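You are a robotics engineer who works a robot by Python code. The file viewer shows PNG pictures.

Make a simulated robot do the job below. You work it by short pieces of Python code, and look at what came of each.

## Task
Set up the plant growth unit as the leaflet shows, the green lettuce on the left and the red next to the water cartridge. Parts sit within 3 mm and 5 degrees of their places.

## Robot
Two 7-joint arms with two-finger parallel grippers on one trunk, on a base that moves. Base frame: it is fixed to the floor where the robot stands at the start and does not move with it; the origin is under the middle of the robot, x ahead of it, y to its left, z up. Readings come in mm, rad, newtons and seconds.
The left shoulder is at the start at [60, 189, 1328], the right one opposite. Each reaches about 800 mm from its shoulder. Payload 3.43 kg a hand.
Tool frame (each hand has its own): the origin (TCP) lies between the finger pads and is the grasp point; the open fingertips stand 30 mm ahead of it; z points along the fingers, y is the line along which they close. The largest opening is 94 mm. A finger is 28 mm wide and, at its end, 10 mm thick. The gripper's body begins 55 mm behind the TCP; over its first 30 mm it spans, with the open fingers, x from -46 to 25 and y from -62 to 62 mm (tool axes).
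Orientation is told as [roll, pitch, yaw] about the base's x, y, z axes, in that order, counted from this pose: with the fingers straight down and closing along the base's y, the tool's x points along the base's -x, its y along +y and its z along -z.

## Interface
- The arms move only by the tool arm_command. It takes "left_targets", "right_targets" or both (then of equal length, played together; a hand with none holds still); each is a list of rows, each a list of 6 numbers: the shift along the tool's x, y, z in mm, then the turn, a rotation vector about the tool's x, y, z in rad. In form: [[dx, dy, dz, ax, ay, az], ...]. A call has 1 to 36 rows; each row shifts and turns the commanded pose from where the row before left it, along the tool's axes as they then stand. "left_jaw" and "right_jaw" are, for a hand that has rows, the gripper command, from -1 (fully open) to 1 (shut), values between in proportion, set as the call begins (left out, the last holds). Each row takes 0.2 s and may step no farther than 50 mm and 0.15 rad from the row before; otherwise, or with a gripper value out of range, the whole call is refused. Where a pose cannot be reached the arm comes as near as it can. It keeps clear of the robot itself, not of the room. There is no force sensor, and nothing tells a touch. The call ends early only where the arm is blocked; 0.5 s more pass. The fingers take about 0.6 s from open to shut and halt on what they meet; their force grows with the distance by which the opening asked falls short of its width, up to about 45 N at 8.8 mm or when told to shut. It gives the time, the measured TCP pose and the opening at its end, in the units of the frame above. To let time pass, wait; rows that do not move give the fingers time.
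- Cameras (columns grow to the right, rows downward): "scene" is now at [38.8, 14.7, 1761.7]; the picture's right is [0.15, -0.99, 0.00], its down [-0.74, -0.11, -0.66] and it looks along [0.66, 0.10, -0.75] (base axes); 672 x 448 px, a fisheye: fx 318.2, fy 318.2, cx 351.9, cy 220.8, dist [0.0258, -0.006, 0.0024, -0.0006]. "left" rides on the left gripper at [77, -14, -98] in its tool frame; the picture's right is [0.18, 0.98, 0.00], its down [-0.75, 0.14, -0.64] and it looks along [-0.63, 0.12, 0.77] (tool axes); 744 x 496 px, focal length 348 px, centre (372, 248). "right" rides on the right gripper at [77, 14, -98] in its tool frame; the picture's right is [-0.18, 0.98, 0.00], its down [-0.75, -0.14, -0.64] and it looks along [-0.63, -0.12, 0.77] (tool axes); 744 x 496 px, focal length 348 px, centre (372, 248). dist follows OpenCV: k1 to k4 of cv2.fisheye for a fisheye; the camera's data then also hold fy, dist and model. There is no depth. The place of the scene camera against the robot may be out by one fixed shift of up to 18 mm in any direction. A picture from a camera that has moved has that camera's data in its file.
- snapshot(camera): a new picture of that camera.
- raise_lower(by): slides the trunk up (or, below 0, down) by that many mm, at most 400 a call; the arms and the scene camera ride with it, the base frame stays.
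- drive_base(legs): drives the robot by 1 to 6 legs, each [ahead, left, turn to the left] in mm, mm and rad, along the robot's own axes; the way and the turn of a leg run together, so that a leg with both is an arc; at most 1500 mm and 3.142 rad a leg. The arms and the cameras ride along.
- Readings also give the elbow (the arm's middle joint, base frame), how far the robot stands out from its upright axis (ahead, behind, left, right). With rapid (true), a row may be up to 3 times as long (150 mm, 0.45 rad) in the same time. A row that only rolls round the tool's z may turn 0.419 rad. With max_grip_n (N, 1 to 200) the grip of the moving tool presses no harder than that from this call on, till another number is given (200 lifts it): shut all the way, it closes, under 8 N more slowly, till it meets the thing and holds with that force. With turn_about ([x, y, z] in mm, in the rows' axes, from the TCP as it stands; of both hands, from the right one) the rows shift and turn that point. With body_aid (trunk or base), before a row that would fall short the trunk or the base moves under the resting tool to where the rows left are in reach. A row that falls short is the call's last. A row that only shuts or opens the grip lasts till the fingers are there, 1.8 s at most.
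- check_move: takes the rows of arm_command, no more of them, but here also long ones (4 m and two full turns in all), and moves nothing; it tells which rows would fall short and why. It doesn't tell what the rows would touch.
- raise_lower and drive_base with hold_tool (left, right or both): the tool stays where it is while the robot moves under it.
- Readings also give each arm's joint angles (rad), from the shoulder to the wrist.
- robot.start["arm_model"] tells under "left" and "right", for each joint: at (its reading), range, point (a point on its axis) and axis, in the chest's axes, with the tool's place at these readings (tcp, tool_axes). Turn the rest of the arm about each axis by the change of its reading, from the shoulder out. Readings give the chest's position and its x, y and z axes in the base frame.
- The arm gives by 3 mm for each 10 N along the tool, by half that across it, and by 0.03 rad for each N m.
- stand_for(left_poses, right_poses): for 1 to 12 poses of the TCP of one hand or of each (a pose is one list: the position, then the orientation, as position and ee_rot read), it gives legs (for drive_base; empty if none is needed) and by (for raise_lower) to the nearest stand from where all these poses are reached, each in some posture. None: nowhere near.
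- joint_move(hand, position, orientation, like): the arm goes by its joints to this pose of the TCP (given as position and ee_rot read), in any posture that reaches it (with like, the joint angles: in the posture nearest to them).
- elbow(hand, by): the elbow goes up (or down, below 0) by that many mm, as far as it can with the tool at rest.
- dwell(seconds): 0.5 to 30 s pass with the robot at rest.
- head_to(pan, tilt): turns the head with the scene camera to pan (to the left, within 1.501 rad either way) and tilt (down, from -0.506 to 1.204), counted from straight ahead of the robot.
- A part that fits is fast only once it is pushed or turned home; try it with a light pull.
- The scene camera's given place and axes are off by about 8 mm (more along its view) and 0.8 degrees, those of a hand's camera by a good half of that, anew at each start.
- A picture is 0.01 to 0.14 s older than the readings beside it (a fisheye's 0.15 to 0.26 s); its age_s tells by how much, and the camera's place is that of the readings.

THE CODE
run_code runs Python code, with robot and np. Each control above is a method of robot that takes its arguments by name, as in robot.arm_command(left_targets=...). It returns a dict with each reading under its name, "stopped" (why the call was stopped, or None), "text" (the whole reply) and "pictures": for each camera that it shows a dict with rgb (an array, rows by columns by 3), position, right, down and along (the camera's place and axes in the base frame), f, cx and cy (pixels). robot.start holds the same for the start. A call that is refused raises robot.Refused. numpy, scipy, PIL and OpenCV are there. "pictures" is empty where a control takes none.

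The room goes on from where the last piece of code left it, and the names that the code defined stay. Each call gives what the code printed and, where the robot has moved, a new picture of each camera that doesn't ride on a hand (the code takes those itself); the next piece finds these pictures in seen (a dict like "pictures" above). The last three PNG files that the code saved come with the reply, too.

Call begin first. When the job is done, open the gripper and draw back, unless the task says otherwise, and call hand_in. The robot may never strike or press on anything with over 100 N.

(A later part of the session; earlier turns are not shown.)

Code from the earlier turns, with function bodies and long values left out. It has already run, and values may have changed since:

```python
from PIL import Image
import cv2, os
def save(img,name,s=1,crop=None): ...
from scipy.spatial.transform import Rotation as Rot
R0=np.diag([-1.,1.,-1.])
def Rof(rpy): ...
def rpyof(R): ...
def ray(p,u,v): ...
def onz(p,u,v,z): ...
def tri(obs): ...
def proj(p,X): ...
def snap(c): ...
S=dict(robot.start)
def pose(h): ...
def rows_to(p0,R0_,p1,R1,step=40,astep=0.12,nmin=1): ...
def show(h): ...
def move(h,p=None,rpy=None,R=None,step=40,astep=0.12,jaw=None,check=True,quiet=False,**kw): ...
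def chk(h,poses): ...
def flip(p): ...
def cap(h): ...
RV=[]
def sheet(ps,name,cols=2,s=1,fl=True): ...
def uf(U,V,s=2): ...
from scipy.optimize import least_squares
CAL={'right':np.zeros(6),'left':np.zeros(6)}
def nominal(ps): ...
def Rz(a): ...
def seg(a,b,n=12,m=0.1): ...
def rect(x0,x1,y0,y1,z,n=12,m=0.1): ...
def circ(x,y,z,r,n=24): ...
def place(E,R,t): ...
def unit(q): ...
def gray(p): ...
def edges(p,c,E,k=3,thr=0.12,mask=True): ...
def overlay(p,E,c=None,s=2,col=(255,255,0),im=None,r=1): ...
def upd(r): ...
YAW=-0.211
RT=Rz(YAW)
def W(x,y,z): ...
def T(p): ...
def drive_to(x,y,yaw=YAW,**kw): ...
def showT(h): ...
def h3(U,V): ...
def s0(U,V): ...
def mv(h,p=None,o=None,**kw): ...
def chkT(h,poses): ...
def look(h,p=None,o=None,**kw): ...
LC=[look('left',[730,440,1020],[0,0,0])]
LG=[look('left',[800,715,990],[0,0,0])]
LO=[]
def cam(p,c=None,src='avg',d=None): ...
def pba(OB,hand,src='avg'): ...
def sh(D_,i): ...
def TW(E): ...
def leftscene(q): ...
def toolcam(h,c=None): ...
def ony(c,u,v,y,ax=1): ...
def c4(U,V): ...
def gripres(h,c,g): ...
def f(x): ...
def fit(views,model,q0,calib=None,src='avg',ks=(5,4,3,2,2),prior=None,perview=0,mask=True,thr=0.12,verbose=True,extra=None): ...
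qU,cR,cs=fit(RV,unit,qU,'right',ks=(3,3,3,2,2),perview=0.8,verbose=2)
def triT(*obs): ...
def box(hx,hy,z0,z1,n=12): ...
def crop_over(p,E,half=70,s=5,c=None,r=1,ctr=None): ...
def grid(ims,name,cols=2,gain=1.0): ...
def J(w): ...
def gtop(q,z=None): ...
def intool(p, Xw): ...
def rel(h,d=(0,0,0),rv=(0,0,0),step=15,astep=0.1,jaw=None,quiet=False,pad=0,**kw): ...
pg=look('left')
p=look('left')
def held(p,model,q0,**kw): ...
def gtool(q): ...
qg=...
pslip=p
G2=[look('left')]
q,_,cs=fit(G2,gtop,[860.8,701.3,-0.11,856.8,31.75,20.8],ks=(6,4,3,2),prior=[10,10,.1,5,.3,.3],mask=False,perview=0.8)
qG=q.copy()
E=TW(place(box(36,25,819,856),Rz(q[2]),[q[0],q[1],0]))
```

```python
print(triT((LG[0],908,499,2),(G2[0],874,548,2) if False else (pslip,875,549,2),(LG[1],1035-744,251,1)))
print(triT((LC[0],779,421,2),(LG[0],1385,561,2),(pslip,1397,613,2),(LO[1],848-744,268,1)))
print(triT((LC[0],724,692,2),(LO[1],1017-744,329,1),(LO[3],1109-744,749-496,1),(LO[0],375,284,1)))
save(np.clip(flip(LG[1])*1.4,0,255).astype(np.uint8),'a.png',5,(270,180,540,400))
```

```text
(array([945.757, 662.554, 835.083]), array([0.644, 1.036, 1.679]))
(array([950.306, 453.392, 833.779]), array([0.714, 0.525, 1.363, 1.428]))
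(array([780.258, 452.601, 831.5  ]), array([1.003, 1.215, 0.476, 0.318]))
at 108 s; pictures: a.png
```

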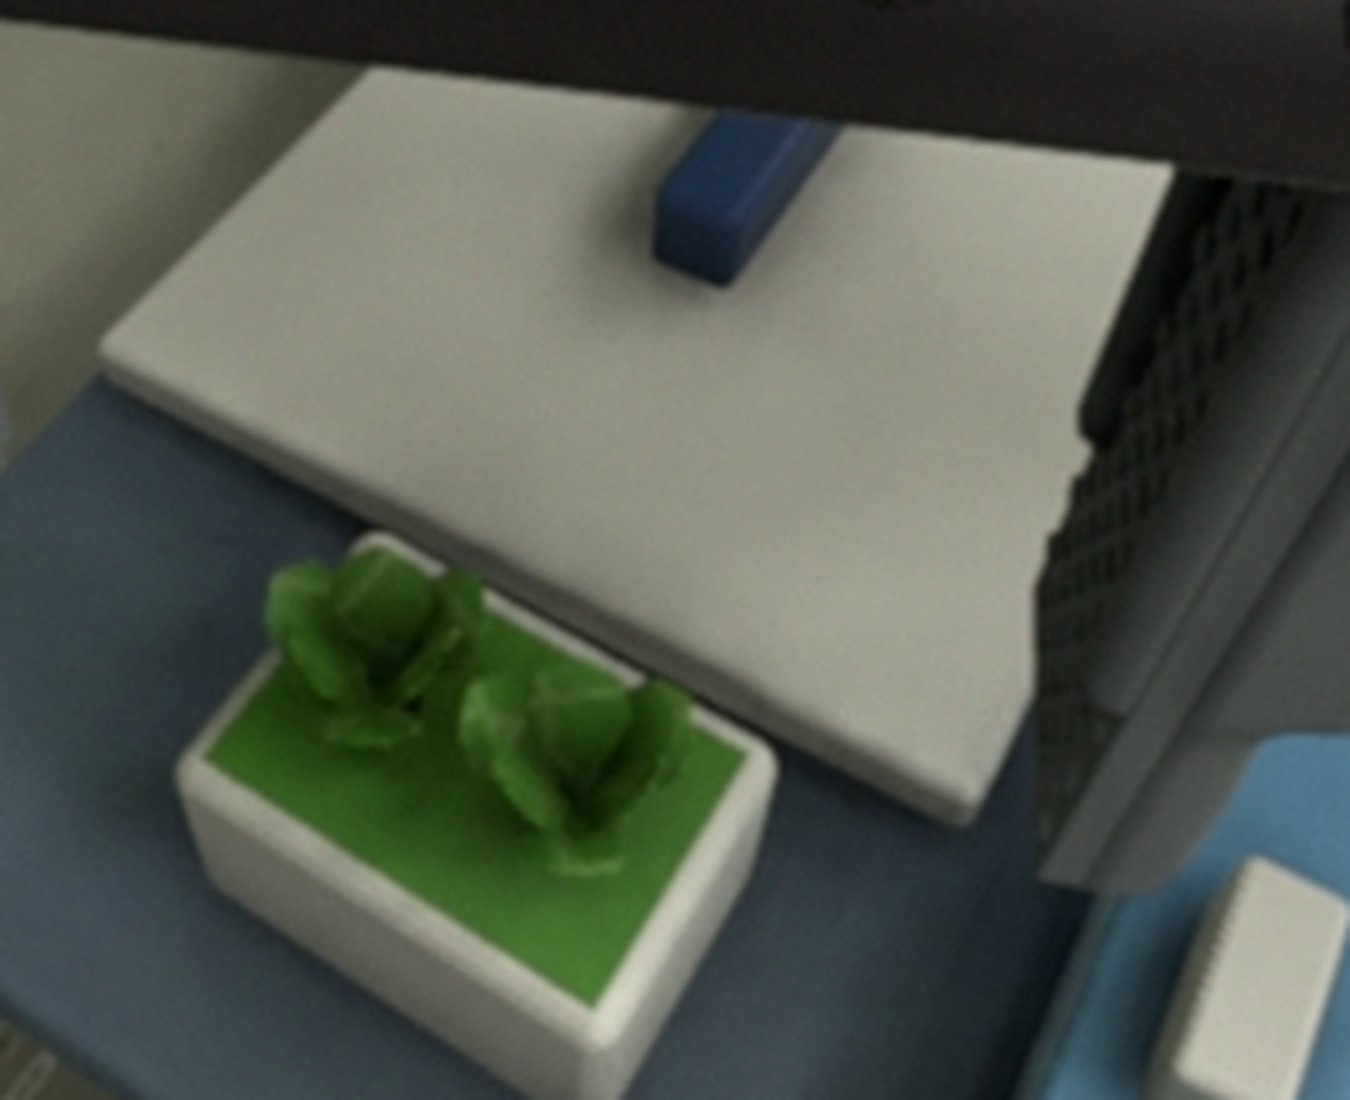

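```python
upd(robot.raise_lower(by=-60,hold_tool='both'));showT('left');showT('right')
def gmeas(p,q0):
    q,_,cs=fit([p],gtop,q0,ks=(5,3,2),prior=[10,10,.1,3,.02,.02],mask=False,verbose=False)
    X=intool(p,W(q[0],q[1],q[3]));d=intool(p,W(q[0]-100*np.cos(q[2]),q[1]-100*np.sin(q[2]),q[3]))-X
    print('top in tool',X,'yaw in tool',round(np.arctan2(d[1],d[0]),4),'q',q[:4]);return q,X,np.arctan2(d[1],d[0])
qG[4:]=31.75,20.8
p=look('left',[860.5,701.4,912],[0,0,-0.134],step=15,jaw=J(62))
q,X,a=gmeas(p,qG)
rel('left',(X[0],X[1],X[2]-30),(0,0,a),step=10)
p=look('left');q,X,a=gmeas(p,qG)
rel('left',(X[0],X[1],X[2]-11),(0,0,0),step=7)
p=look('left');q,X,a=gmeas(p,qG)
Image.fromarray(overlay(p,gtop(q))).save('a.png')
```

```text
left T [850.858 701.459 937.8  ] [-0.003 -0.001 -0.112] w 70.0 J [0.168, 1.299, 0.024, 1.096, 0.005, 0.724, -0.297]
right T [ 652.647   64.111 1130.3  ] [-0.003  0.002 -0.191] w 94.0 J [0.508, 0.346, 0.227, 1.957, -0.002, 0.611, -0.305]
left T [859.4   702.164 910.7  ] [-0.003 -0.003 -0.135] w 62.4 J [0.166, 1.41, 0.002, 0.977, 0.007, 0.749, -0.316]
top in tool [-0.852 -0.873 53.185] yaw in tool 0.0012 q [860.586 701.235  -0.136 857.627]
left T [859.854 699.09  887.2  ] [-0.003 -0.003 -0.135] w 62.4 J [0.162, 1.485, -0.005, 0.909, 0.007, 0.749, -0.312]
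top in tool [-0.285  0.55  30.332] yaw in tool 0.0012 q [861.044 700.503  -0.135 857.232]
left T [859.749 702.443 867.7  ] [-0.004 -0.004 -0.134] w 62.4 J [0.162, 1.557, -0.017, 0.84, 0.007, 0.759, -0.314]
top in tool [ 0.72  -0.211 11.47 ] yaw in tool 0.0014 q [860.467 701.843  -0.135 856.674]
at 114 s; pictures: scene, a.png
```

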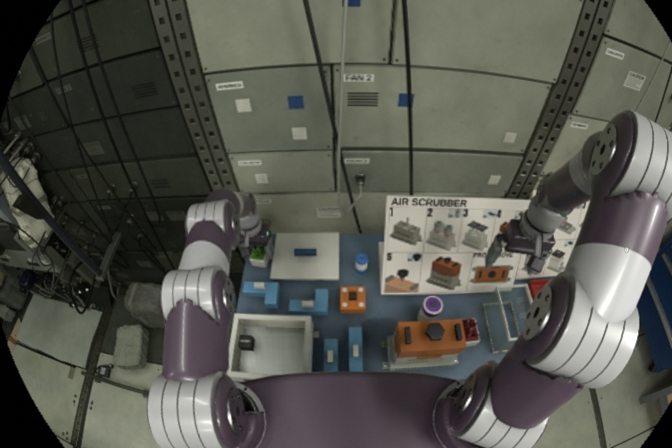

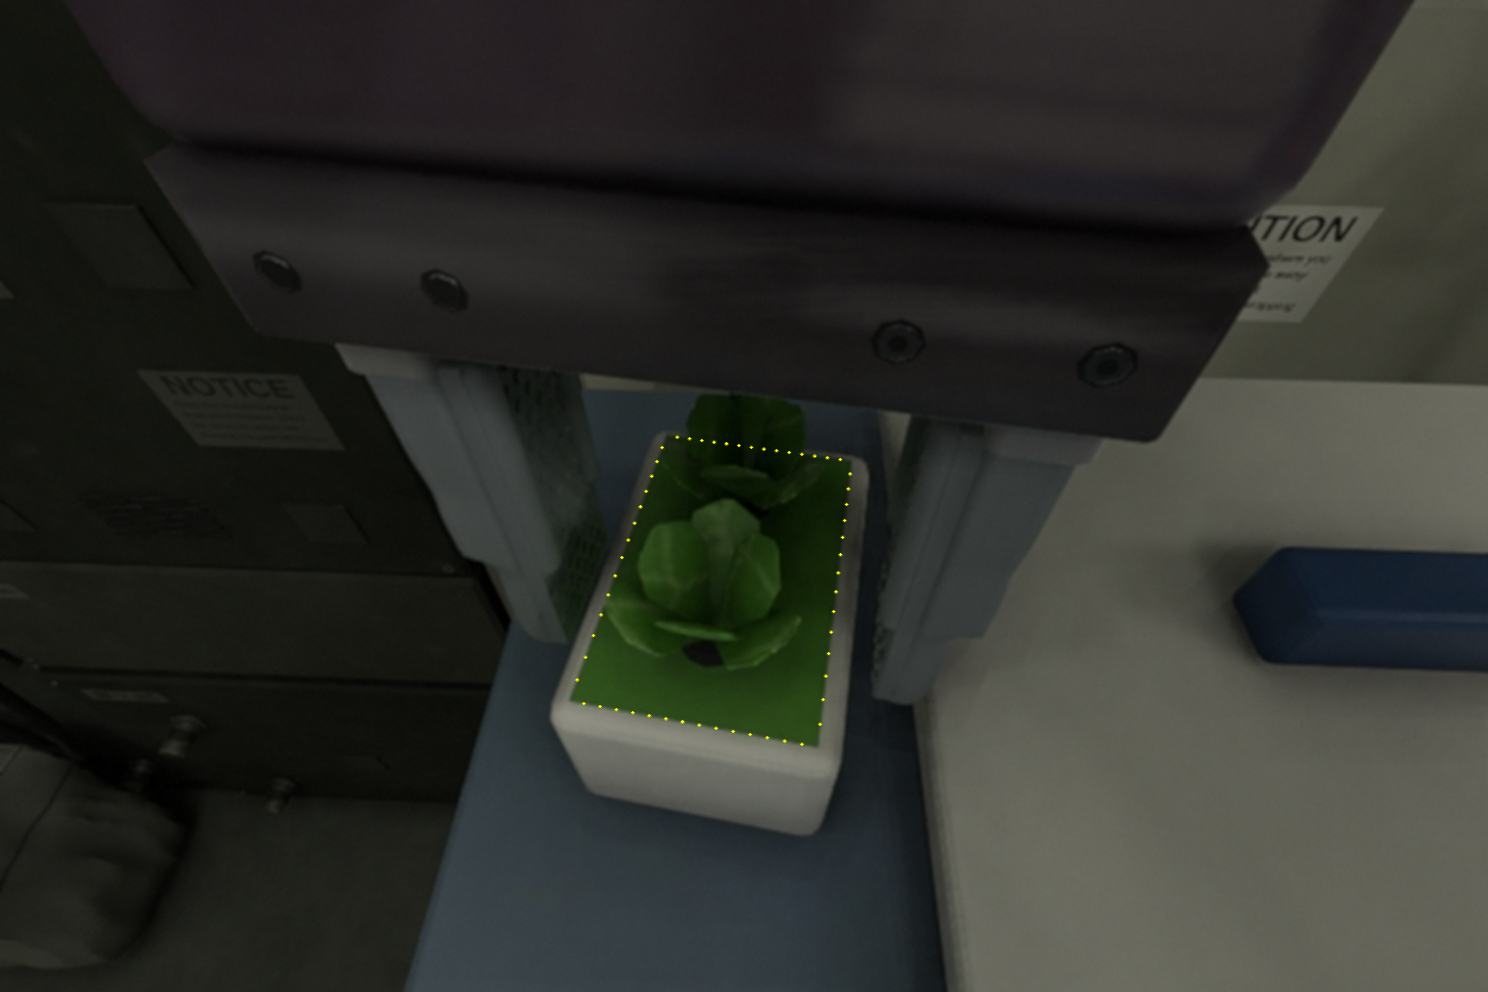

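```python
rel('left',jaw=1,max_grip_n=35,pad=6)
def hg(h='left',q0=[0.7,0,11.5,0,0,0]):
    p=look(h);q=held(p,gtool,q0,ks=(5,3,2),prior=[10,10,10,.05,.05,.05],verbose=False);print('held',q,'w',S[h+'_gripper_width'],'t',S['t']);return p,q
p,qg=hg()
rel('left',(0,0,-5),step=2.5);p,qg=hg()
upd(robot.dwell(seconds=3));p,qg=hg()
Image.fromarray(overlay(p,gtool(qg),toolcam('left'))).save('a.png')
```

```text
left T [859.624 701.598 866.6  ] [ 0.001 -0.002 -0.132] w 49.2 J [0.161, 1.56, -0.019, 0.834, 0.0, 0.764, -0.305]
held [ 0.478  0.333 10.874 -0.001 -0.     0.003] w 49.2 t 116.3
left T [861.083 700.99  872.8  ] [ 0.001  0.    -0.132] w 49.2 J [0.161, 1.543, -0.016, 0.85, -0.002, 0.763, -0.304]
held [ 0.472  0.335 10.868  0.001 -0.001  0.003] w 49.2 t 117.6
held [ 0.473  0.339 10.907 -0.001  0.     0.003] w 49.2 t 121.1
at 121 s; pictures: scene, a.png
```

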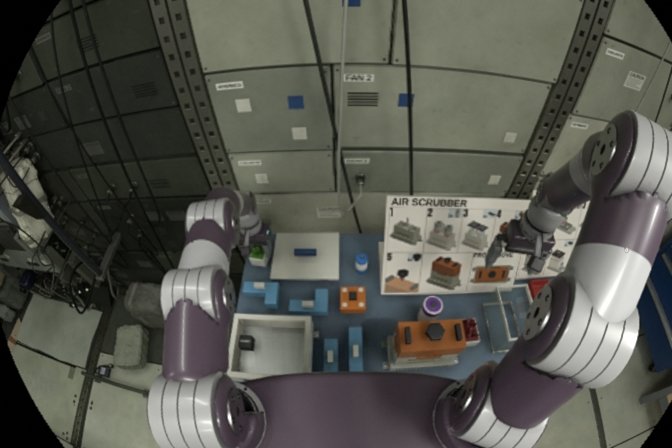

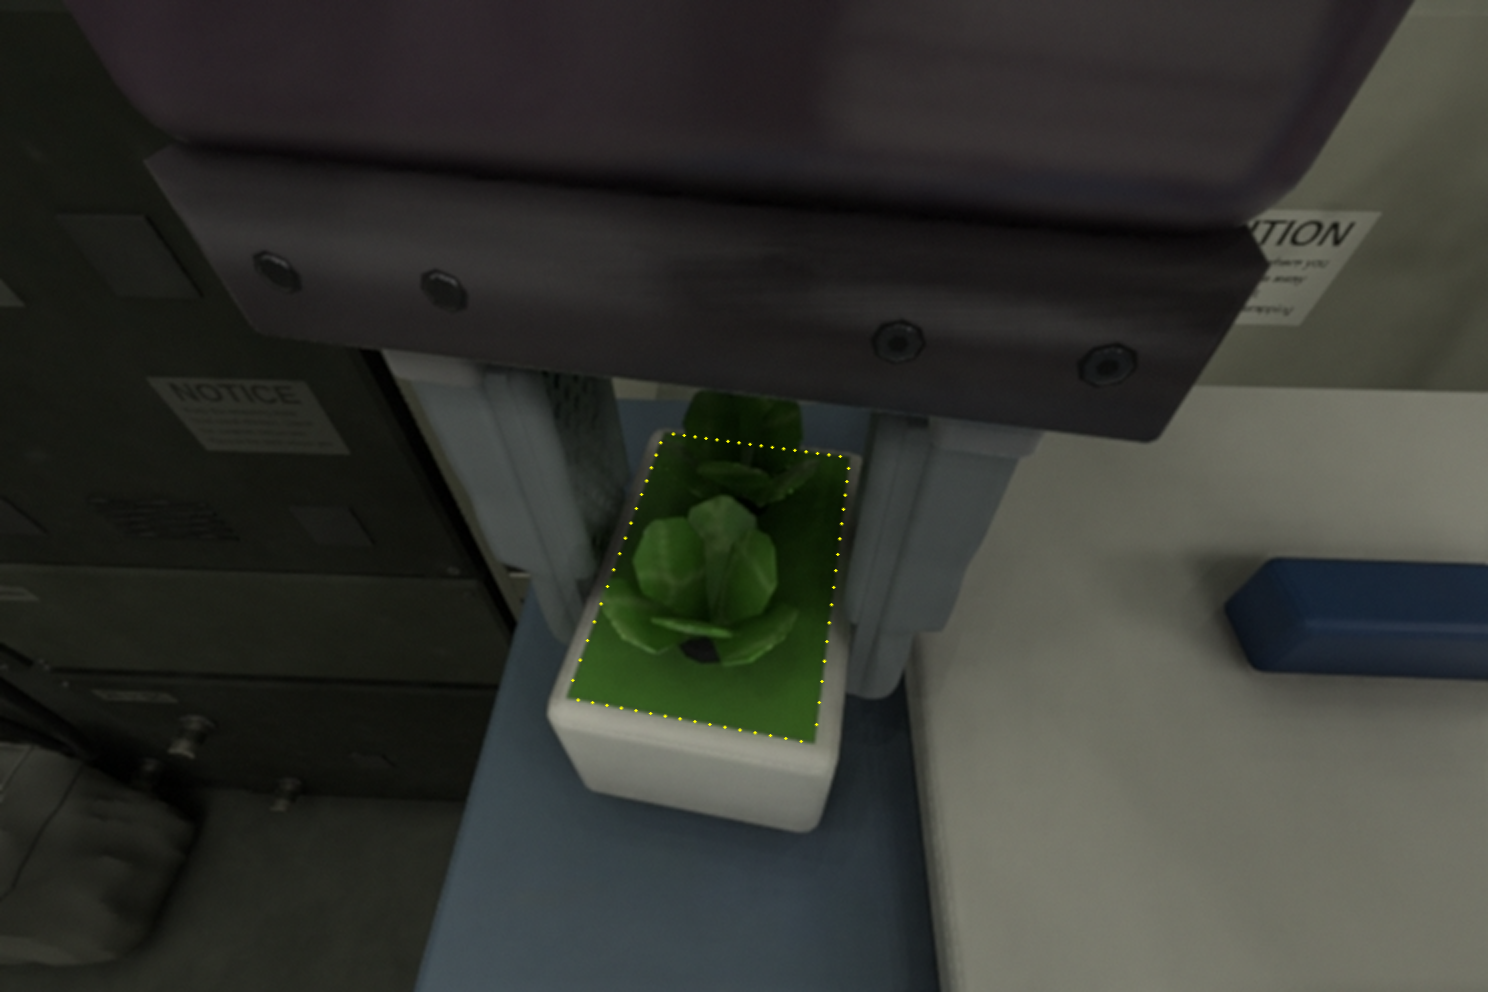

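```python
for dz in (15,20,30,40):
    rel('left',(0,0,-dz),step=5);p,qg=hg()
    if abs(qg[2]-10.9)>1 or abs(S['left_gripper_width']-49.2)>1: break
Image.fromarray(overlay(p,gtool(qg),toolcam('left'))).save('a.png')
```

```text
left T [861.572 701.095 887.9  ] [ 0.001  0.    -0.132] w 49.2 J [0.161, 1.484, -0.003, 0.902, -0.002, 0.759, -0.304]
held [ 0.451  0.335 10.886 -0.001 -0.002  0.003] w 49.2 t 122.4
left T [860.972 700.557 910.3  ] [ 0.001  0.    -0.132] w 49.2 J [0.161, 1.419, 0.007, 0.955, -0.002, 0.759, -0.305]
held [ 0.47   0.355 10.867  0.005 -0.001  0.003] w 49.2 t 124.2
left T [861.083 702.422 937.9  ] [ 0.001  0.    -0.132] w 49.2 J [0.162, 1.332, 0.016, 1.019, 0.0, 0.775, -0.305]
held [ 0.476  0.346 10.813  0.003 -0.002  0.002] w 49.2 t 126.2
left T [860.21 698.86 978.2 ] [ 0.001  0.    -0.132] w 49.2 J [0.157, 1.223, 0.017, 1.094, -0.002, 0.806, -0.302]
held [ 0.476  0.346 10.824  0.002 -0.001  0.002] w 49.2 t 128.6
at 129 s; pictures: scene, a.png
```

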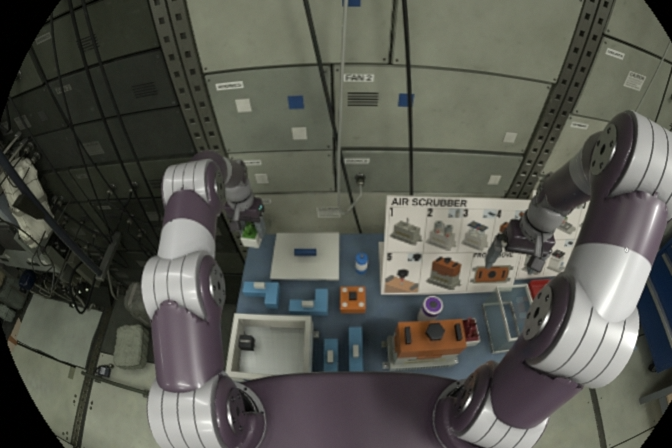

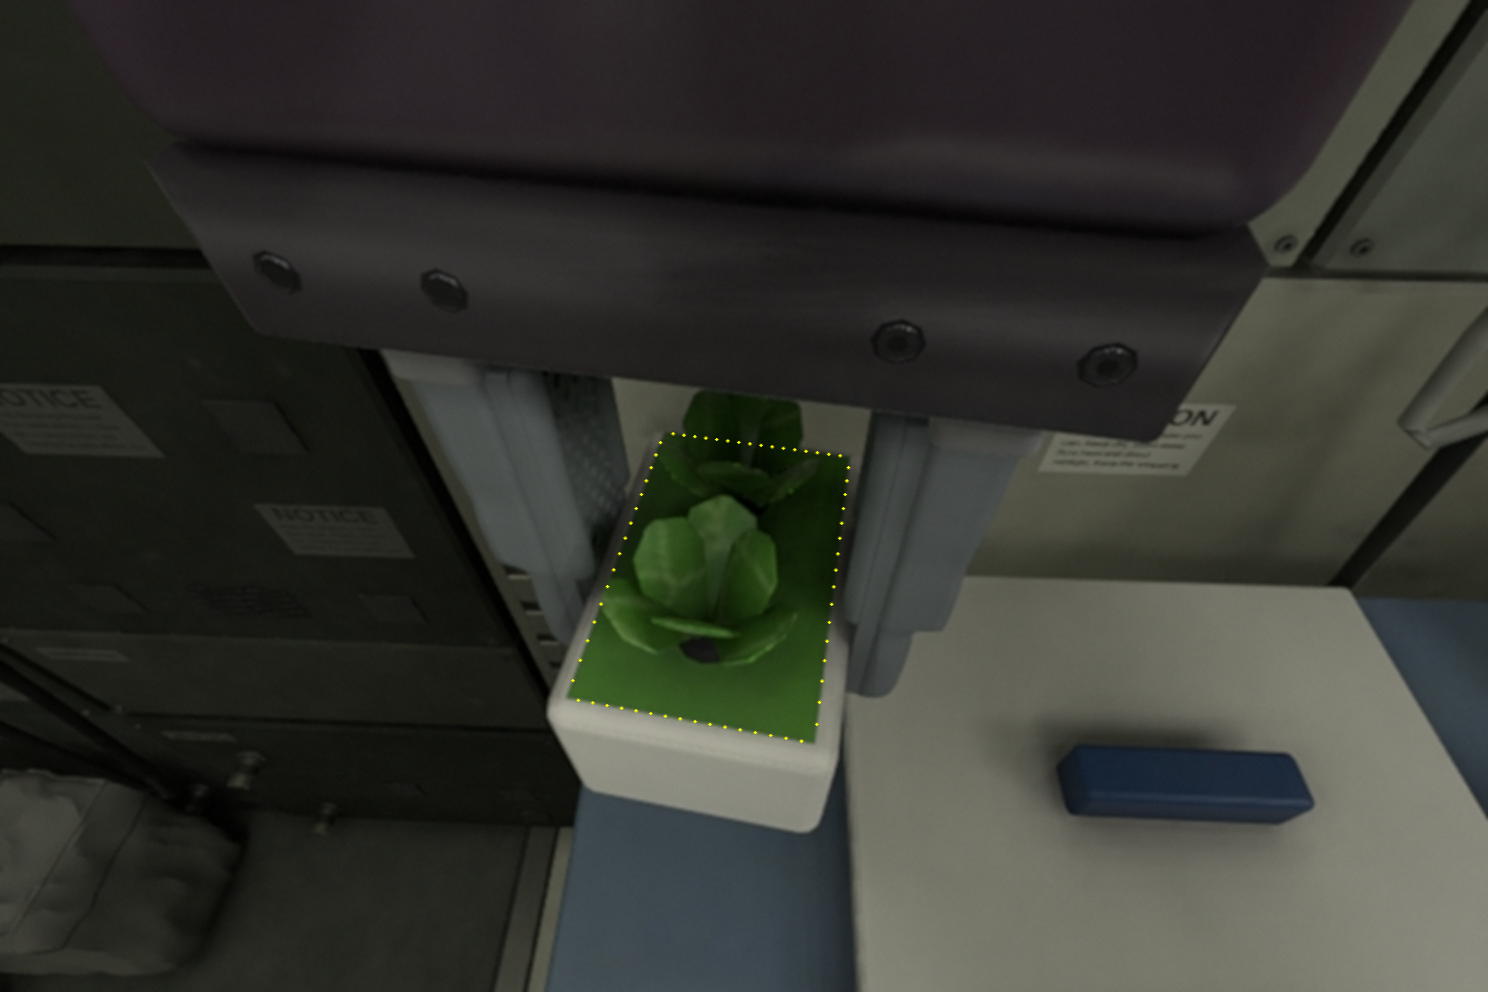

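```python
mv('left',[760,680,1020],[0,0,-0.05],step=15)
mv('left',[690,640,1050],[0,0,0],step=15)
upd(robot.raise_lower(by=60));showT('left');showT('right')
p,qg=hg()
drive_to(120,420);p,qg=hg()
drive_to(120,-290);p,qg=hg();showT('left');showT('right')
```

```text
left T [ 761.087  682.742 1020.7  ] [-0.001  0.001 -0.058] w 49.2 J [0.161, 0.787, 0.199, 1.634, 0.005, 0.52, -0.234]
left T [ 689.655  638.091 1048.3  ] [0.001 0.    0.006] w 49.2 J [0.072, 0.534, 0.29, 1.943, 0.002, 0.374, -0.08]
left T [ 688.845  638.531 1107.8  ] [0.001 0.    0.006] w 49.2 J [0.072, 0.565, 0.22, 1.986, 0.003, 0.37, -0.082]
right T [ 652.522   64.698 1189.6  ] [-0.001  0.001 -0.188] w 94.0 J [0.506, 0.367, 0.182, 1.981, -0.002, 0.613, -0.304]
held [ 0.488  0.303 10.764 -0.001 -0.005  0.002] w 49.2 t 134.1
base [126.176 419.326] -0.199 [454.0, 249.0, 262.0, 425.0]
held [ 0.53   0.294 10.623  0.006 -0.006  0.003] w 49.2 t 135.9
base [ 121.436 -296.237] -0.199 [460.0, 248.0, 263.0, 423.0]
held [ 0.554  0.318 10.767  0.001 -0.001  0.002] w 49.2 t 140.5
left T [ 531.554  -77.184 1112.7  ] [0.    0.    0.008] w 49.2 J [0.073, 0.557, 0.216, 1.986, 0.002, 0.38, -0.082]
right T [ 496.467 -652.492 1193.6  ] [ 0.     0.003 -0.187] w 94.0 J [0.506, 0.363, 0.176, 1.979, -0.002, 0.621, -0.304]
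at 140 s; pictures: scene
```

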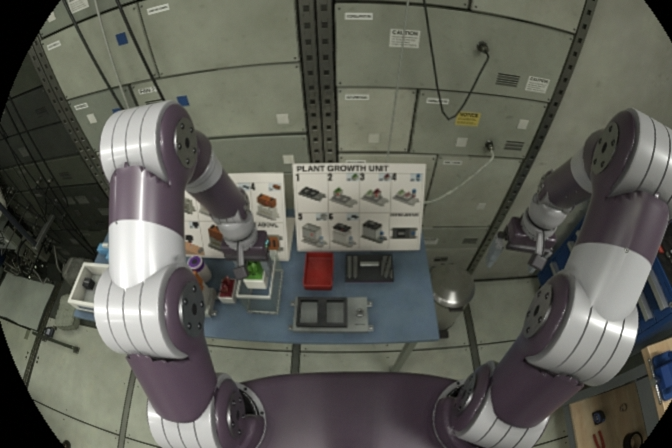

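```python
def polymask(polys,dil=15):
    m=np.zeros((992,1488),np.uint8)
    for poly in polys: cv2.fillPoly(m,[np.array(poly,np.int32)],1)
    return cv2.dilate(m,np.ones((dil,dil),np.uint8))[::2,::2][::-1,::-1].astype(bool)
BODYL=[(60,0),(1420,0),(1260,230),(1270,270),(1160,442),(260,335),(150,160)]
MG=polymask([BODYL,[(385,350),(500,565),(535,600),(565,640),(548,710),(585,790),(815,835),(842,760),(848,697),(895,695),(915,635),(948,630),(1040,430)]])
UV=[]
for p_,o_ in [([560,-130,1060],[0,0,0]),([570,-220,1040],[0,0,0]),([580,-290,1000],[0,0,0]),([560,-200,960],[0,0,0]),([540,-300,990],[0,0,-1.0]),([560,-200,1030],[0,0,1.0])]:
    UV.append(look('left',p_,o_,step=20));UV[-1]['mask']=MG
qU2,_,cs=fit(UV,unit,qU,ks=(5,4,3,2,2),perview=0.8,verbose=2);print(T([qU2[0],qU2[1],0]))
grid([overlay(p,unit(qU2),c,1,r=0.5) for p,c in zip(UV,cs)],'a.png',gain=1.3)
p,qg=hg()
```

```text
left T [ 559.829 -128.501 1058.9  ] [ 0.004  0.002 -0.002] w 49.2 J [-0.072, 0.745, 0.234, 1.822, -0.007, 0.342, 0.063]
left T [ 569.78  -219.842 1039.9  ] [-0.007 -0.007  0.002] w 49.2 J [-0.293, 0.836, 0.225, 1.709, 0.01, 0.365, 0.269]
left T [ 579.174 -293.304 1001.3  ] [0.004 0.002 0.003] w 49.2 J [-0.45, 1.016, 0.19, 1.503, -0.005, 0.433, 0.442]
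left T [ 559.829 -196.304  959.2  ] [0.004 0.002 0.003] w 49.2 J [-0.244, 1.019, 0.3, 1.599, -0.01, 0.223, 0.243]
left T [ 541.395 -301.703  992.1  ] [ 0.001 -0.01  -1.004] w 49.2 J [-0.503, 0.951, 0.281, 1.592, 0.016, 0.307, -0.531]
left T [ 558.02  -200.271 1029.8  ] [0.002 0.003 1.001] w 49.2 J [-0.253, 0.799, 0.319, 1.7, 0.009, 0.323, 1.23]
n [89, 85, 97, 97, 36, 54] med [0.208 0.187 0.171 0.203 0.181 0.105]
q [ 473.721 -321.982   -0.201  856.927   45.478   73.505   37.085   25.895   38.889  836.323   55.667 -133.99    80.      -0.352 -111.199  849.465
   11.855]
sd [ 0.245  0.201  0.001  0.837  0.194  0.254  0.169  0.096  0.133  1.139  0.393  0.537 20.     0.29   0.429  1.041  0.131]
[[ 0.302 -0.615  0.376 -0.873 -0.421 -0.068]
 [-0.582  0.535 -0.035  0.649  0.716  0.007]
 [-0.266  0.124  0.433  0.465  0.148  0.109]
 [ 0.284 -0.376 -0.573 -0.381 -0.262  0.266]
 [ 0.102  0.995 -0.111  0.92  -0.079  0.054]
 [ 0.159 -0.663 -0.087 -0.729 -0.18  -0.035]]
[ 530.651 -215.626    0.   ]
held [ 0.535  0.299 10.885  0.001 -0.     0.001] w 49.2 t 156.2
at 156 s; pictures: scene, a.png
```

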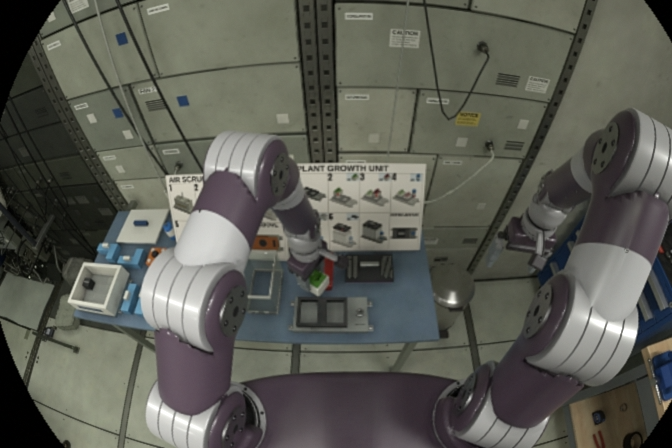

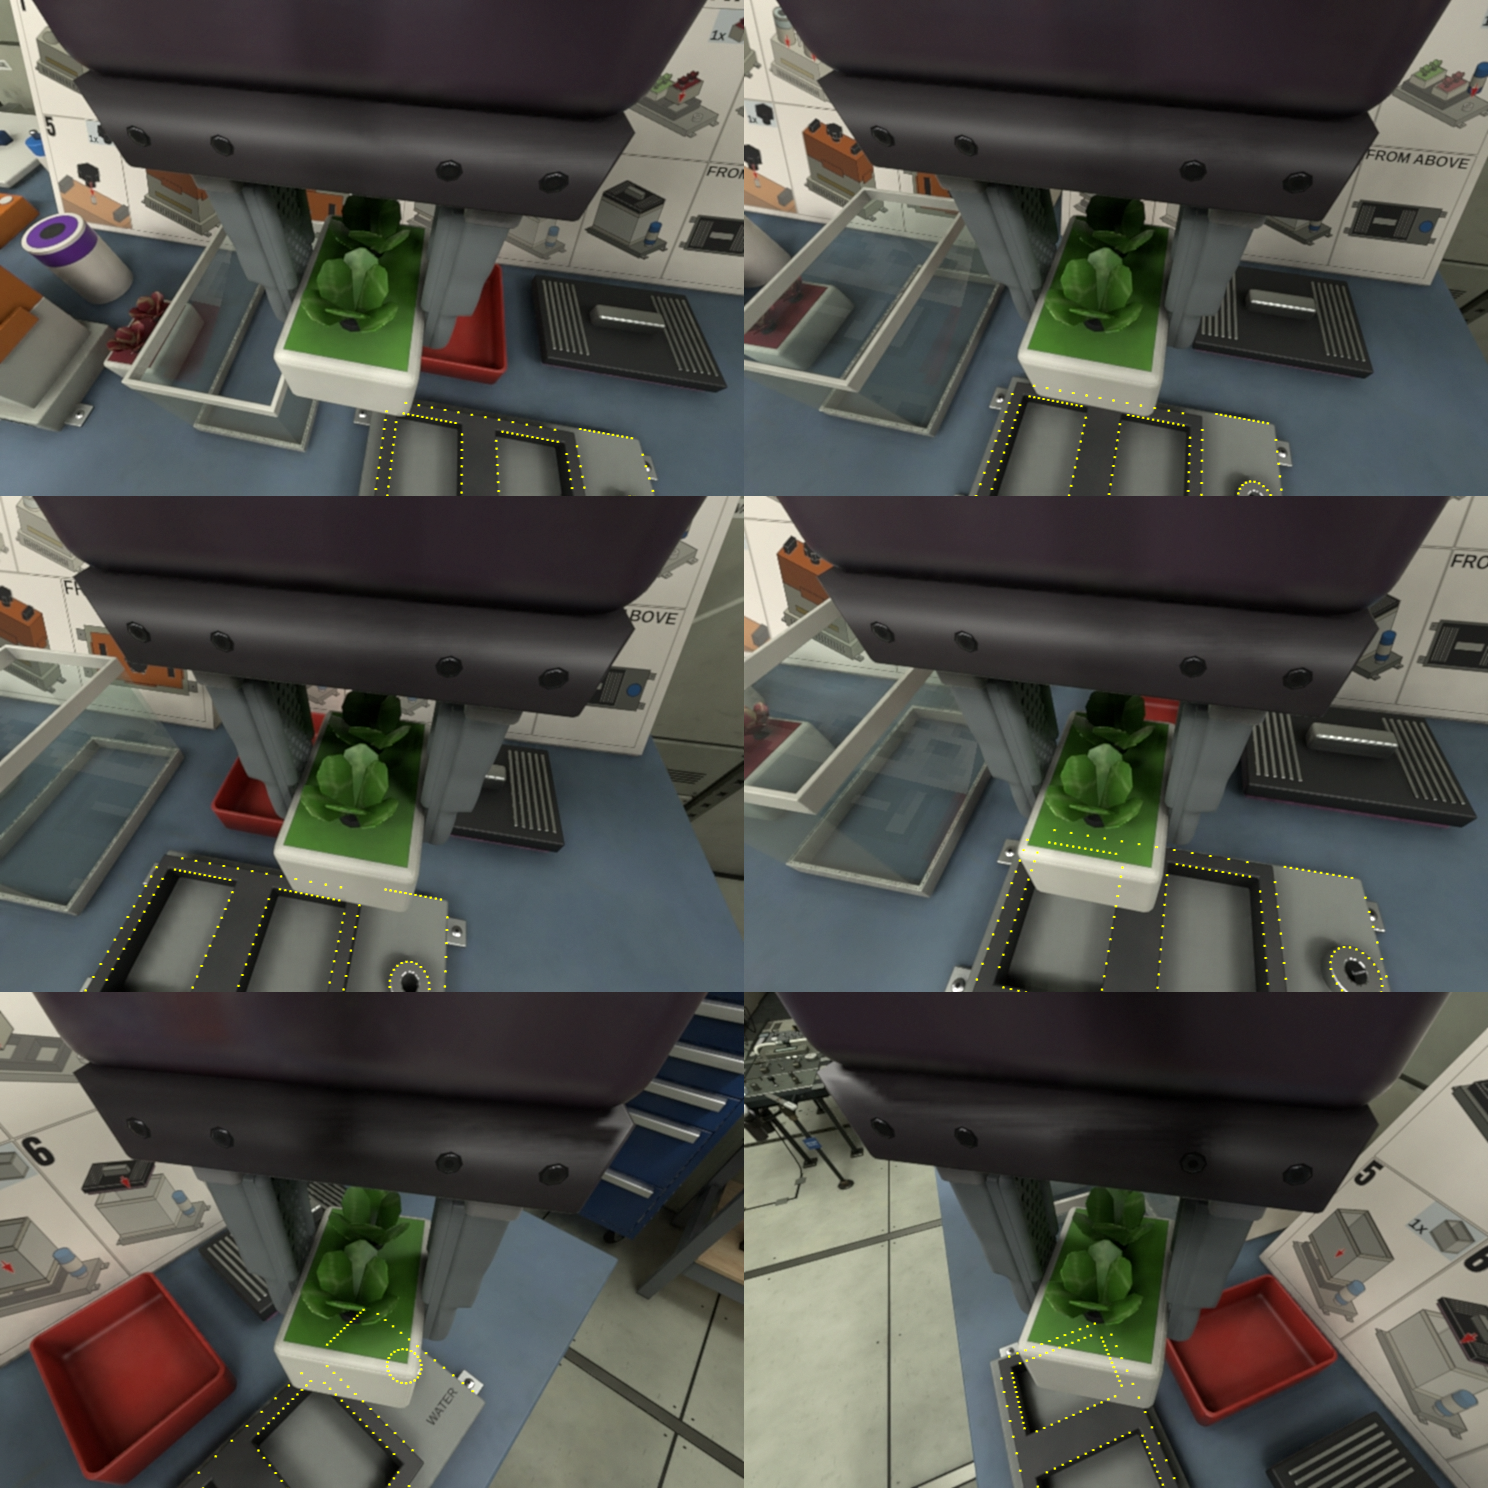

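```python
qq=qU2.copy()
for h in('right','left','right'):
    qq,c,cs=fit(RV+UV,unit,qq,h,ks=(3,2,2),perview=0.8,verbose=(h=='right'));print(h,c*[1,1,1,1e3,1e3,1e3],CAL[h]*[1,1,1,1e3,1e3,1e3])
    if h=='right': CAL[h]=c.copy()
qU=qq;print(T([qU[0],qU[1],0]))
print('hood topFR',triT((UV[0],272,405,1),(UV[1],847-744,386,1),(UV[3],801-744,798-496,1)))
print('hood botFR',triT((UV[0],305,450,1),(UV[1],933-744,435,1),(UV[3],931-744,895-496,1),(UV[2],76,913-496,1)))
print('hood botFL',triT((UV[0],194,427,1),(UV[1],819-744,409,1),(UV[3],787-744,866-496,1)))
print('hood topBR',triT((UV[1],960-744,201,1),(UV[2],118,657-496,1)))
print('hood topBL',triT((UV[1],862-744,188,1),(UV[2],4,646-496,1)))
```

```text
n [186, 166, 155, 122, 137, 93, 183, 183, 180, 89, 85, 96, 101, 39, 54] med [0.214 0.225 0.157 0.227 0.202 0.214 0.247 0.198 0.192 0.209 0.262 0.228 0.185 0.307 0.143]
q [ 473.25  -322.201   -0.201  858.114   45.24    73.167   36.721   25.8     38.704  836.927   55.519 -133.754   80.       0.154 -111.088  849.937
   12.014]
sd [ 0.173  0.149  0.001  0.508  0.098  0.153  0.077  0.058  0.081  0.654  0.211  0.303 20.     0.129  0.243  0.586  0.051]
cal [-7.062  0.619  3.895] [ 0.748  8.384 -3.165] sd [0.105 0.096 0.098] [0.833 0.903 0.803]
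grip [-0.568  2.41  -0.24  -1.481 -0.027 -0.001 -0.168  1.278 -0.382 -0.241 -0.043 -0.347  0.427  0.013  0.306  0.537]
right [-7.062  0.619  3.895  0.748  8.384 -3.165] [-6.973  0.627  3.922  0.827  7.427 -2.731]
left [-3.395  2.011  0.393  4.238  1.645  0.844] [-3.335  1.796  0.415  1.464  1.171  2.335]
n [186, 166, 155, 122, 137, 93, 183, 183, 180, 89, 85, 96, 101, 39, 54] med [0.214 0.223 0.158 0.226 0.204 0.215 0.247 0.198 0.191 0.21  0.261 0.229 0.185 0.309 0.141]
q [ 473.25  -322.202   -0.201  858.118   45.24    73.166   36.72    25.8     38.704  836.934   55.517 -133.752   80.       0.153 -111.085  849.947
   12.012]
sd [ 0.173  0.149  0.001  0.508  0.098  0.153  0.077  0.058  0.081  0.654  0.211  0.303 20.     0.129  0.243  0.586  0.051]
cal [-7.061  0.618  3.895] [ 0.74   8.376 -3.156] sd [0.105 0.096 0.098] [0.833 0.903 0.803]
grip [-0.568  2.407 -0.239 -1.483 -0.027 -0.001 -0.167  1.278 -0.383 -0.241 -0.045 -0.347  0.427  0.014  0.308  0.539]
right [-7.061  0.618  3.895  0.74   8.376 -3.156] [-7.062  0.619  3.895  0.748  8.384 -3.165]
[ 530.235 -215.94     0.   ]
hood topFR (array([534.266, -74.848, 937.852]), array([1.039, 1.461, 0.808]))
hood botFR (array([532.687, -77.326, 818.59 ]), array([0.89 , 1.004, 0.944, 0.854]))
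hood botFL (array([530.934,  21.594, 827.999]), array([0.926, 2.117, 1.24 ]))
hood topBR (array([703.268, -55.731, 924.529]), array([1.457, 1.457]))
hood topBL (array([684.035,  20.206, 941.347]), array([0.524, 0.524]))
at 156 s; pictures: none, as the robot has not moved
```

```python
UY=qU[2]-YAW;UC=T([qU[0],qU[1],0]);ZF=qU[3]
def U(x,y,z): return UC+Rz(UY)@np.array([x,y,0.])+[0,0,z]   # unit frame -> table frame
WL=U(0,qU[8],ZF);WR=U(0,-qU[8],ZF);PORT=U(qU[13],qU[14],qU[15]);print(UY,WL,WR,PORT)
mv('left',[WL[0],WL[1],1000],[0,0,UY],step=20)
mv('left',[WL[0]+0.5,WL[1]-0.3,925],[0,0,UY],step=12)
def RTm(*rots):
    R=R0.copy()
    for ax,a in rots: R=Rot.from_euler(ax,a).as_matrix()@R
    return RT@R
Rside=RTm(('z',np.pi/2),('x',0.7))
chk('right',[(W(520,-520,1050),RTm(('z',np.pi/2),('x',0.3))),(W(530,-400,960),Rside),(W(530,-345,925),Rside)])
```

```text
0.010037256860371296 [ 529.847 -177.238  858.118] [ 530.624 -254.642  858.118] [ 531.503 -327.018  849.947]
left T [ 531.258 -176.55   999.9  ] [0.004 0.001 0.014] w 49.2 J [-0.211, 0.815, 0.384, 1.763, -0.014, 0.178, 0.222]
left T [ 530.078 -176.291  923.3  ] [ 0.003 -0.006  0.007] w 49.2 J [-0.209, 1.056, 0.391, 1.616, -0.061, 0.075, 0.262]
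every row is in reach
at 160 s; pictures: scene
```

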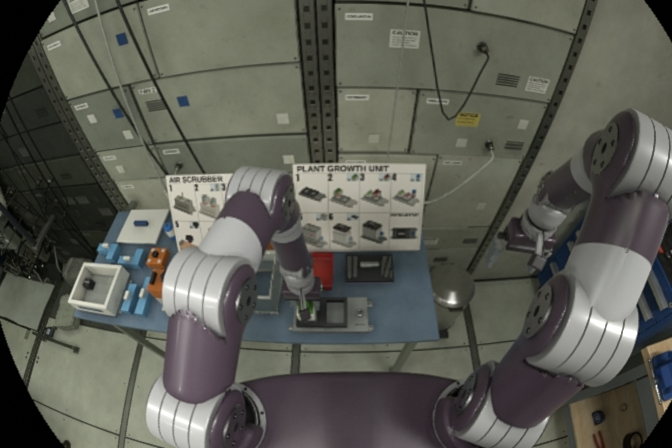

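```python
def mvR(h,p,R,**kw):
    r=move(h,W(*p),R=R,quiet=True,**kw);showT(h);return r
mv('left',[WL[0],WL[1],960],[0,0,UY],step=12)
mv('right',[510,-580,1060],[0,0,0.3])
upd(robot.raise_lower(by=-140,hold_tool='both'));showT('left');showT('right')
mvR('right',(520,-520,1030),RTm(('z',np.pi/2),('x',0.3)))
mvR('right',(530,-400,960),Rside)
mv('left',[WL[0]+0.5,WL[1]-0.3,920],[0,0,UY],step=12)
mvR('right',(530,-350,925),Rside,step=20)
pr=look('right');pl=look('left')
save(flip(pr),'a.png',2);save(flip(pl),'b.png',2)
```

```text
left T [ 531.321 -178.275  960.5  ] [-0.002  0.004  0.007] w 49.2 J [-0.209, 0.949, 0.374, 1.696, 0.042, 0.126, 0.159]
right T [ 506.895 -579.898 1058.1  ] [-0.002  0.002  0.3  ] w 94.0 J [0.3, 0.609, 0.38, 1.934, -0.012, 0.216, -0.572]
left T [ 531.587 -177.605  960.5  ] [-0.004  0.004  0.007] w 49.2 J [-0.209, 0.557, 0.321, 1.888, 0.014, 0.377, 0.188]
right T [ 507.579 -581.183 1059.2  ] [-0.002  0.001  0.297] w 94.0 J [0.304, 0.236, 0.33, 1.962, -0.003, 0.613, -0.583]
right T [ 518.445 -519.234 1027.5  ] [ 0.001 -0.302  1.573] w 94.0 J [0.291, 0.29, 0.468, 1.852, 0.475, 0.674, -2.243]
right T [ 533.193 -400.921  960.9  ] [-0.004 -0.694  1.574] w 94.0 J [0.147, 0.489, 0.684, 1.658, 1.112, 0.785, -2.705]
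left T [ 531.447 -178.862  920.3  ] [-0.003  0.001  0.016] w 49.2 J [-0.211, 0.653, 0.367, 1.841, 0.012, 0.279, 0.199]
right T [ 529.713 -349.816  924.5  ] [ 0.01  -0.697  1.566] w 94.0 J [0.003, 0.559, 0.761, 1.58, 1.292, 0.73, -2.765]
at 174 s; pictures: scene, a.png, b.png
```

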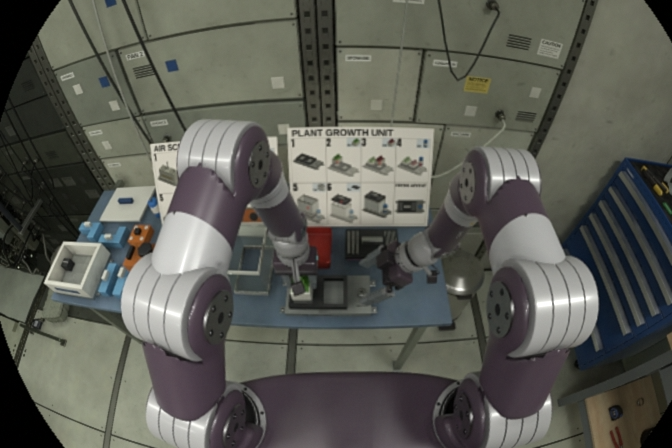

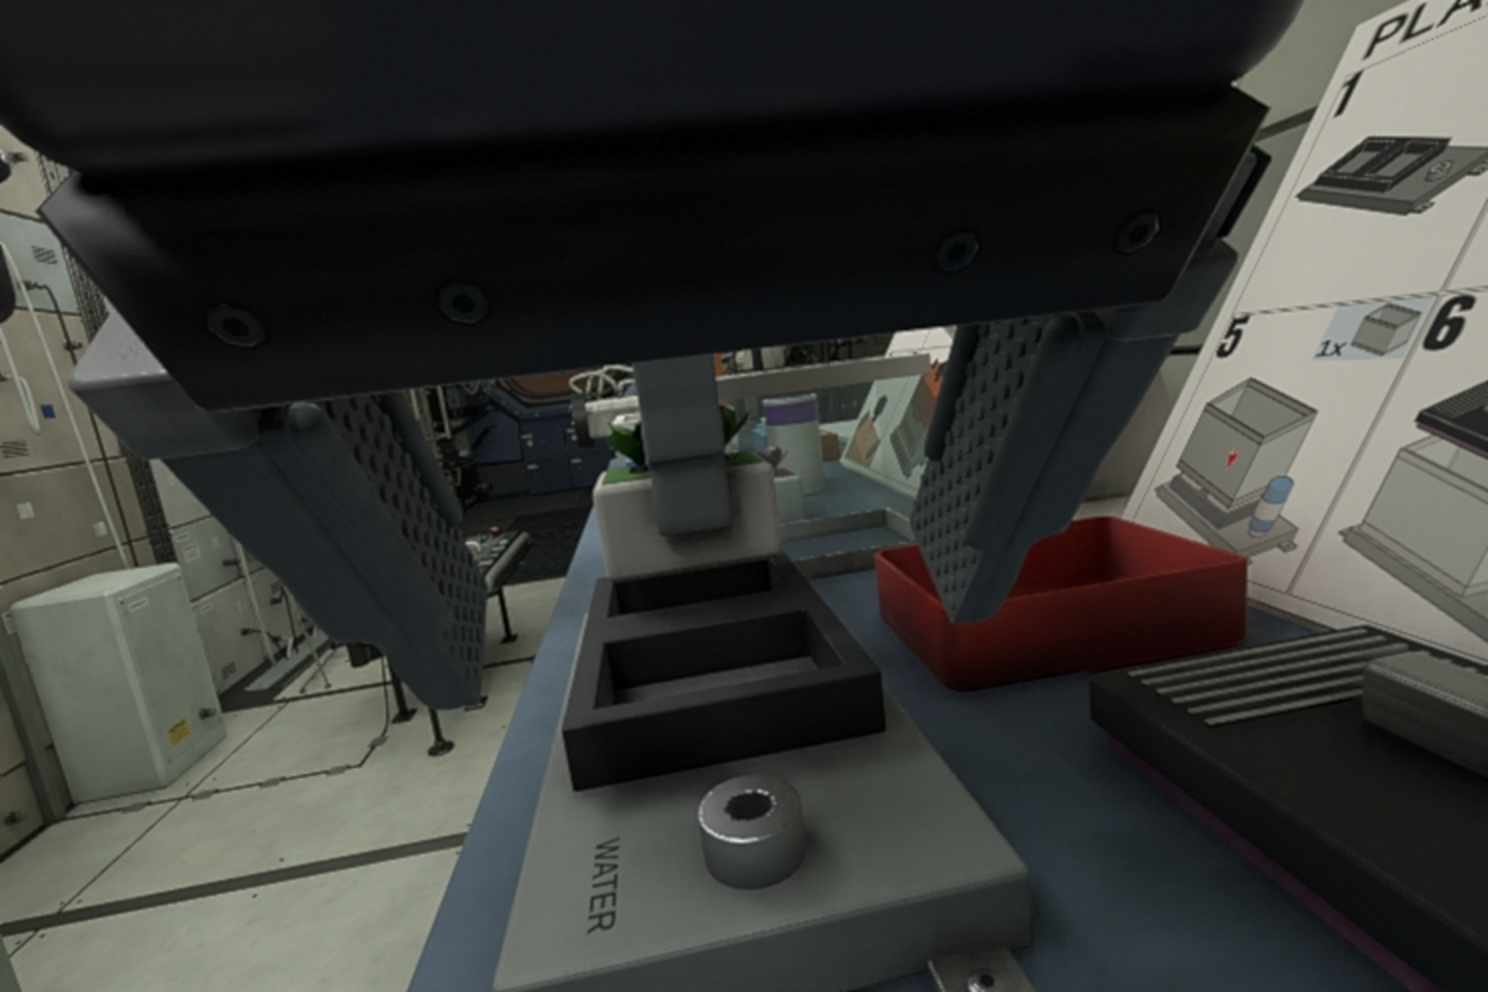

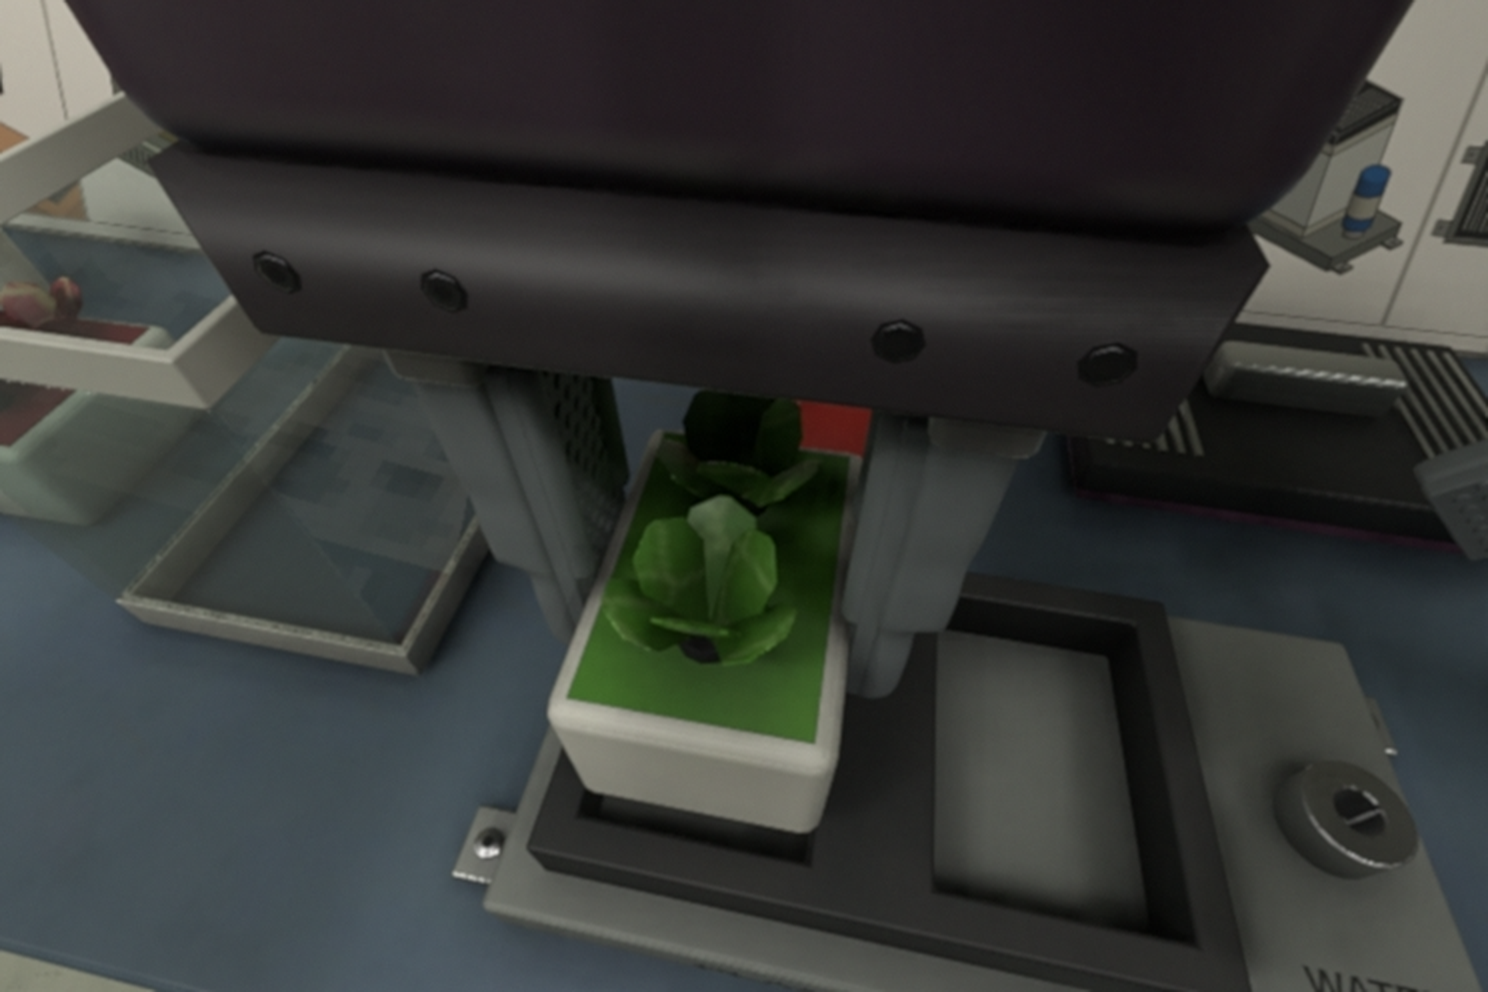

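```python
def locate(p,E=None,mask=None,ks=(6,4,3,2,2),sig=(1.5,0.003),verbose=True):
    E=unit(qU) if E is None else E;d=np.zeros(6);mask=p.get('mask',True) if mask is None else mask
    for k in ks:
        i,uv,n=edges(p,cam(p,d=d),E,k,0.1,mask)
        def f(d):
            r=((proj(cam(p,d=d),E[i,:3])-uv)*n).sum(1);return np.r_[np.sign(r)*np.sqrt(np.log1p((r/0.4)**2))*0.6,d[:3]/sig[0],d[3:]/sig[1]]
        o=least_squares(f,d,x_scale='jac');d=o.x
    r=((proj(cam(p,d=d),E[i,:3])-uv)*n).sum(1)
    if verbose: print(' loc n',len(i),'med',round(np.median(abs(r)),2),d*[1,1,1,1e3,1e3,1e3])
    return cam(p,d=d)
def toolpose(h,c):
    k=toolcam(h);Rc=np.stack([c['right'],c['down'],c['along']],1);Rk=np.stack([k['right'],k['down'],k['along']],1)
    R=Rc@Rk.T;return c['position']-R@k['position'],R
RU=Rz(qU[2]);OU=np.array([qU[0],qU[1],0])
def toU(X): return RU.T@(X-OU)
def pil_state(h,mask,qg,wy,verbose=True):
    p=look(h);c=locate(p,mask=mask,verbose=verbose);t,R=toolpose(h,c)
    qg=held(p,gtool,qg,ks=(3,2),prior=[10,10,10,.01,.01,.05],verbose=False)
    Rp=R@Rot.from_rotvec(qg[3:]).as_matrix();top=t+R@qg[:3];bot=top+Rp@[0,0,38.5]
    e=toU(bot)-[0,wy,ZF];rv=Rot.from_matrix(RU.T@Rp@R0.T).as_rotvec()
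    print('held',qg[:3],'| bottom rel. well rim',e,'rot',rv)
    return dict(p=p,c=c,e=e,rv=rv,R=R,Rp=Rp,top=top,qg=qg)
def fixU(h,st,dU,rvU=(0,0,0),**kw):
    return rel(h,st['R'].T@RU@np.array(dU,float),st['R'].T@RU@np.array(rvU,float),**kw)
st=pil_state('left',MG,qg,qU[8])
cr=locate(pr)
def pbox(st): return place(box(36,25,0,38.5),st['Rp'],st['top'])
grid([crop_over(pr,np.vstack([pbox(st),unit(qU)]),80,5,cr,ctr=st['top']+[0,0,-35]),crop_over(st['p'],np.vstack([pbox(st),unit(qU)]),100,4,st['c'],ctr=st['top']+[0,0,-35])],'a.png',gain=1.6)
```

```text
loc n 125 med 0.19 [-0.048 -0.728  0.785  1.54  -1.781  0.307]
held [ 0.547  0.307 10.803] | bottom rel. well rim [ 0.797 -1.229 14.063] rot [-0.003 -0.003  0.003]
 loc n 184 med 0.31 [ 0.115 -0.958 -1.856  5.105 -1.115 -2.622]
at 175 s; pictures: scene, a.png
```

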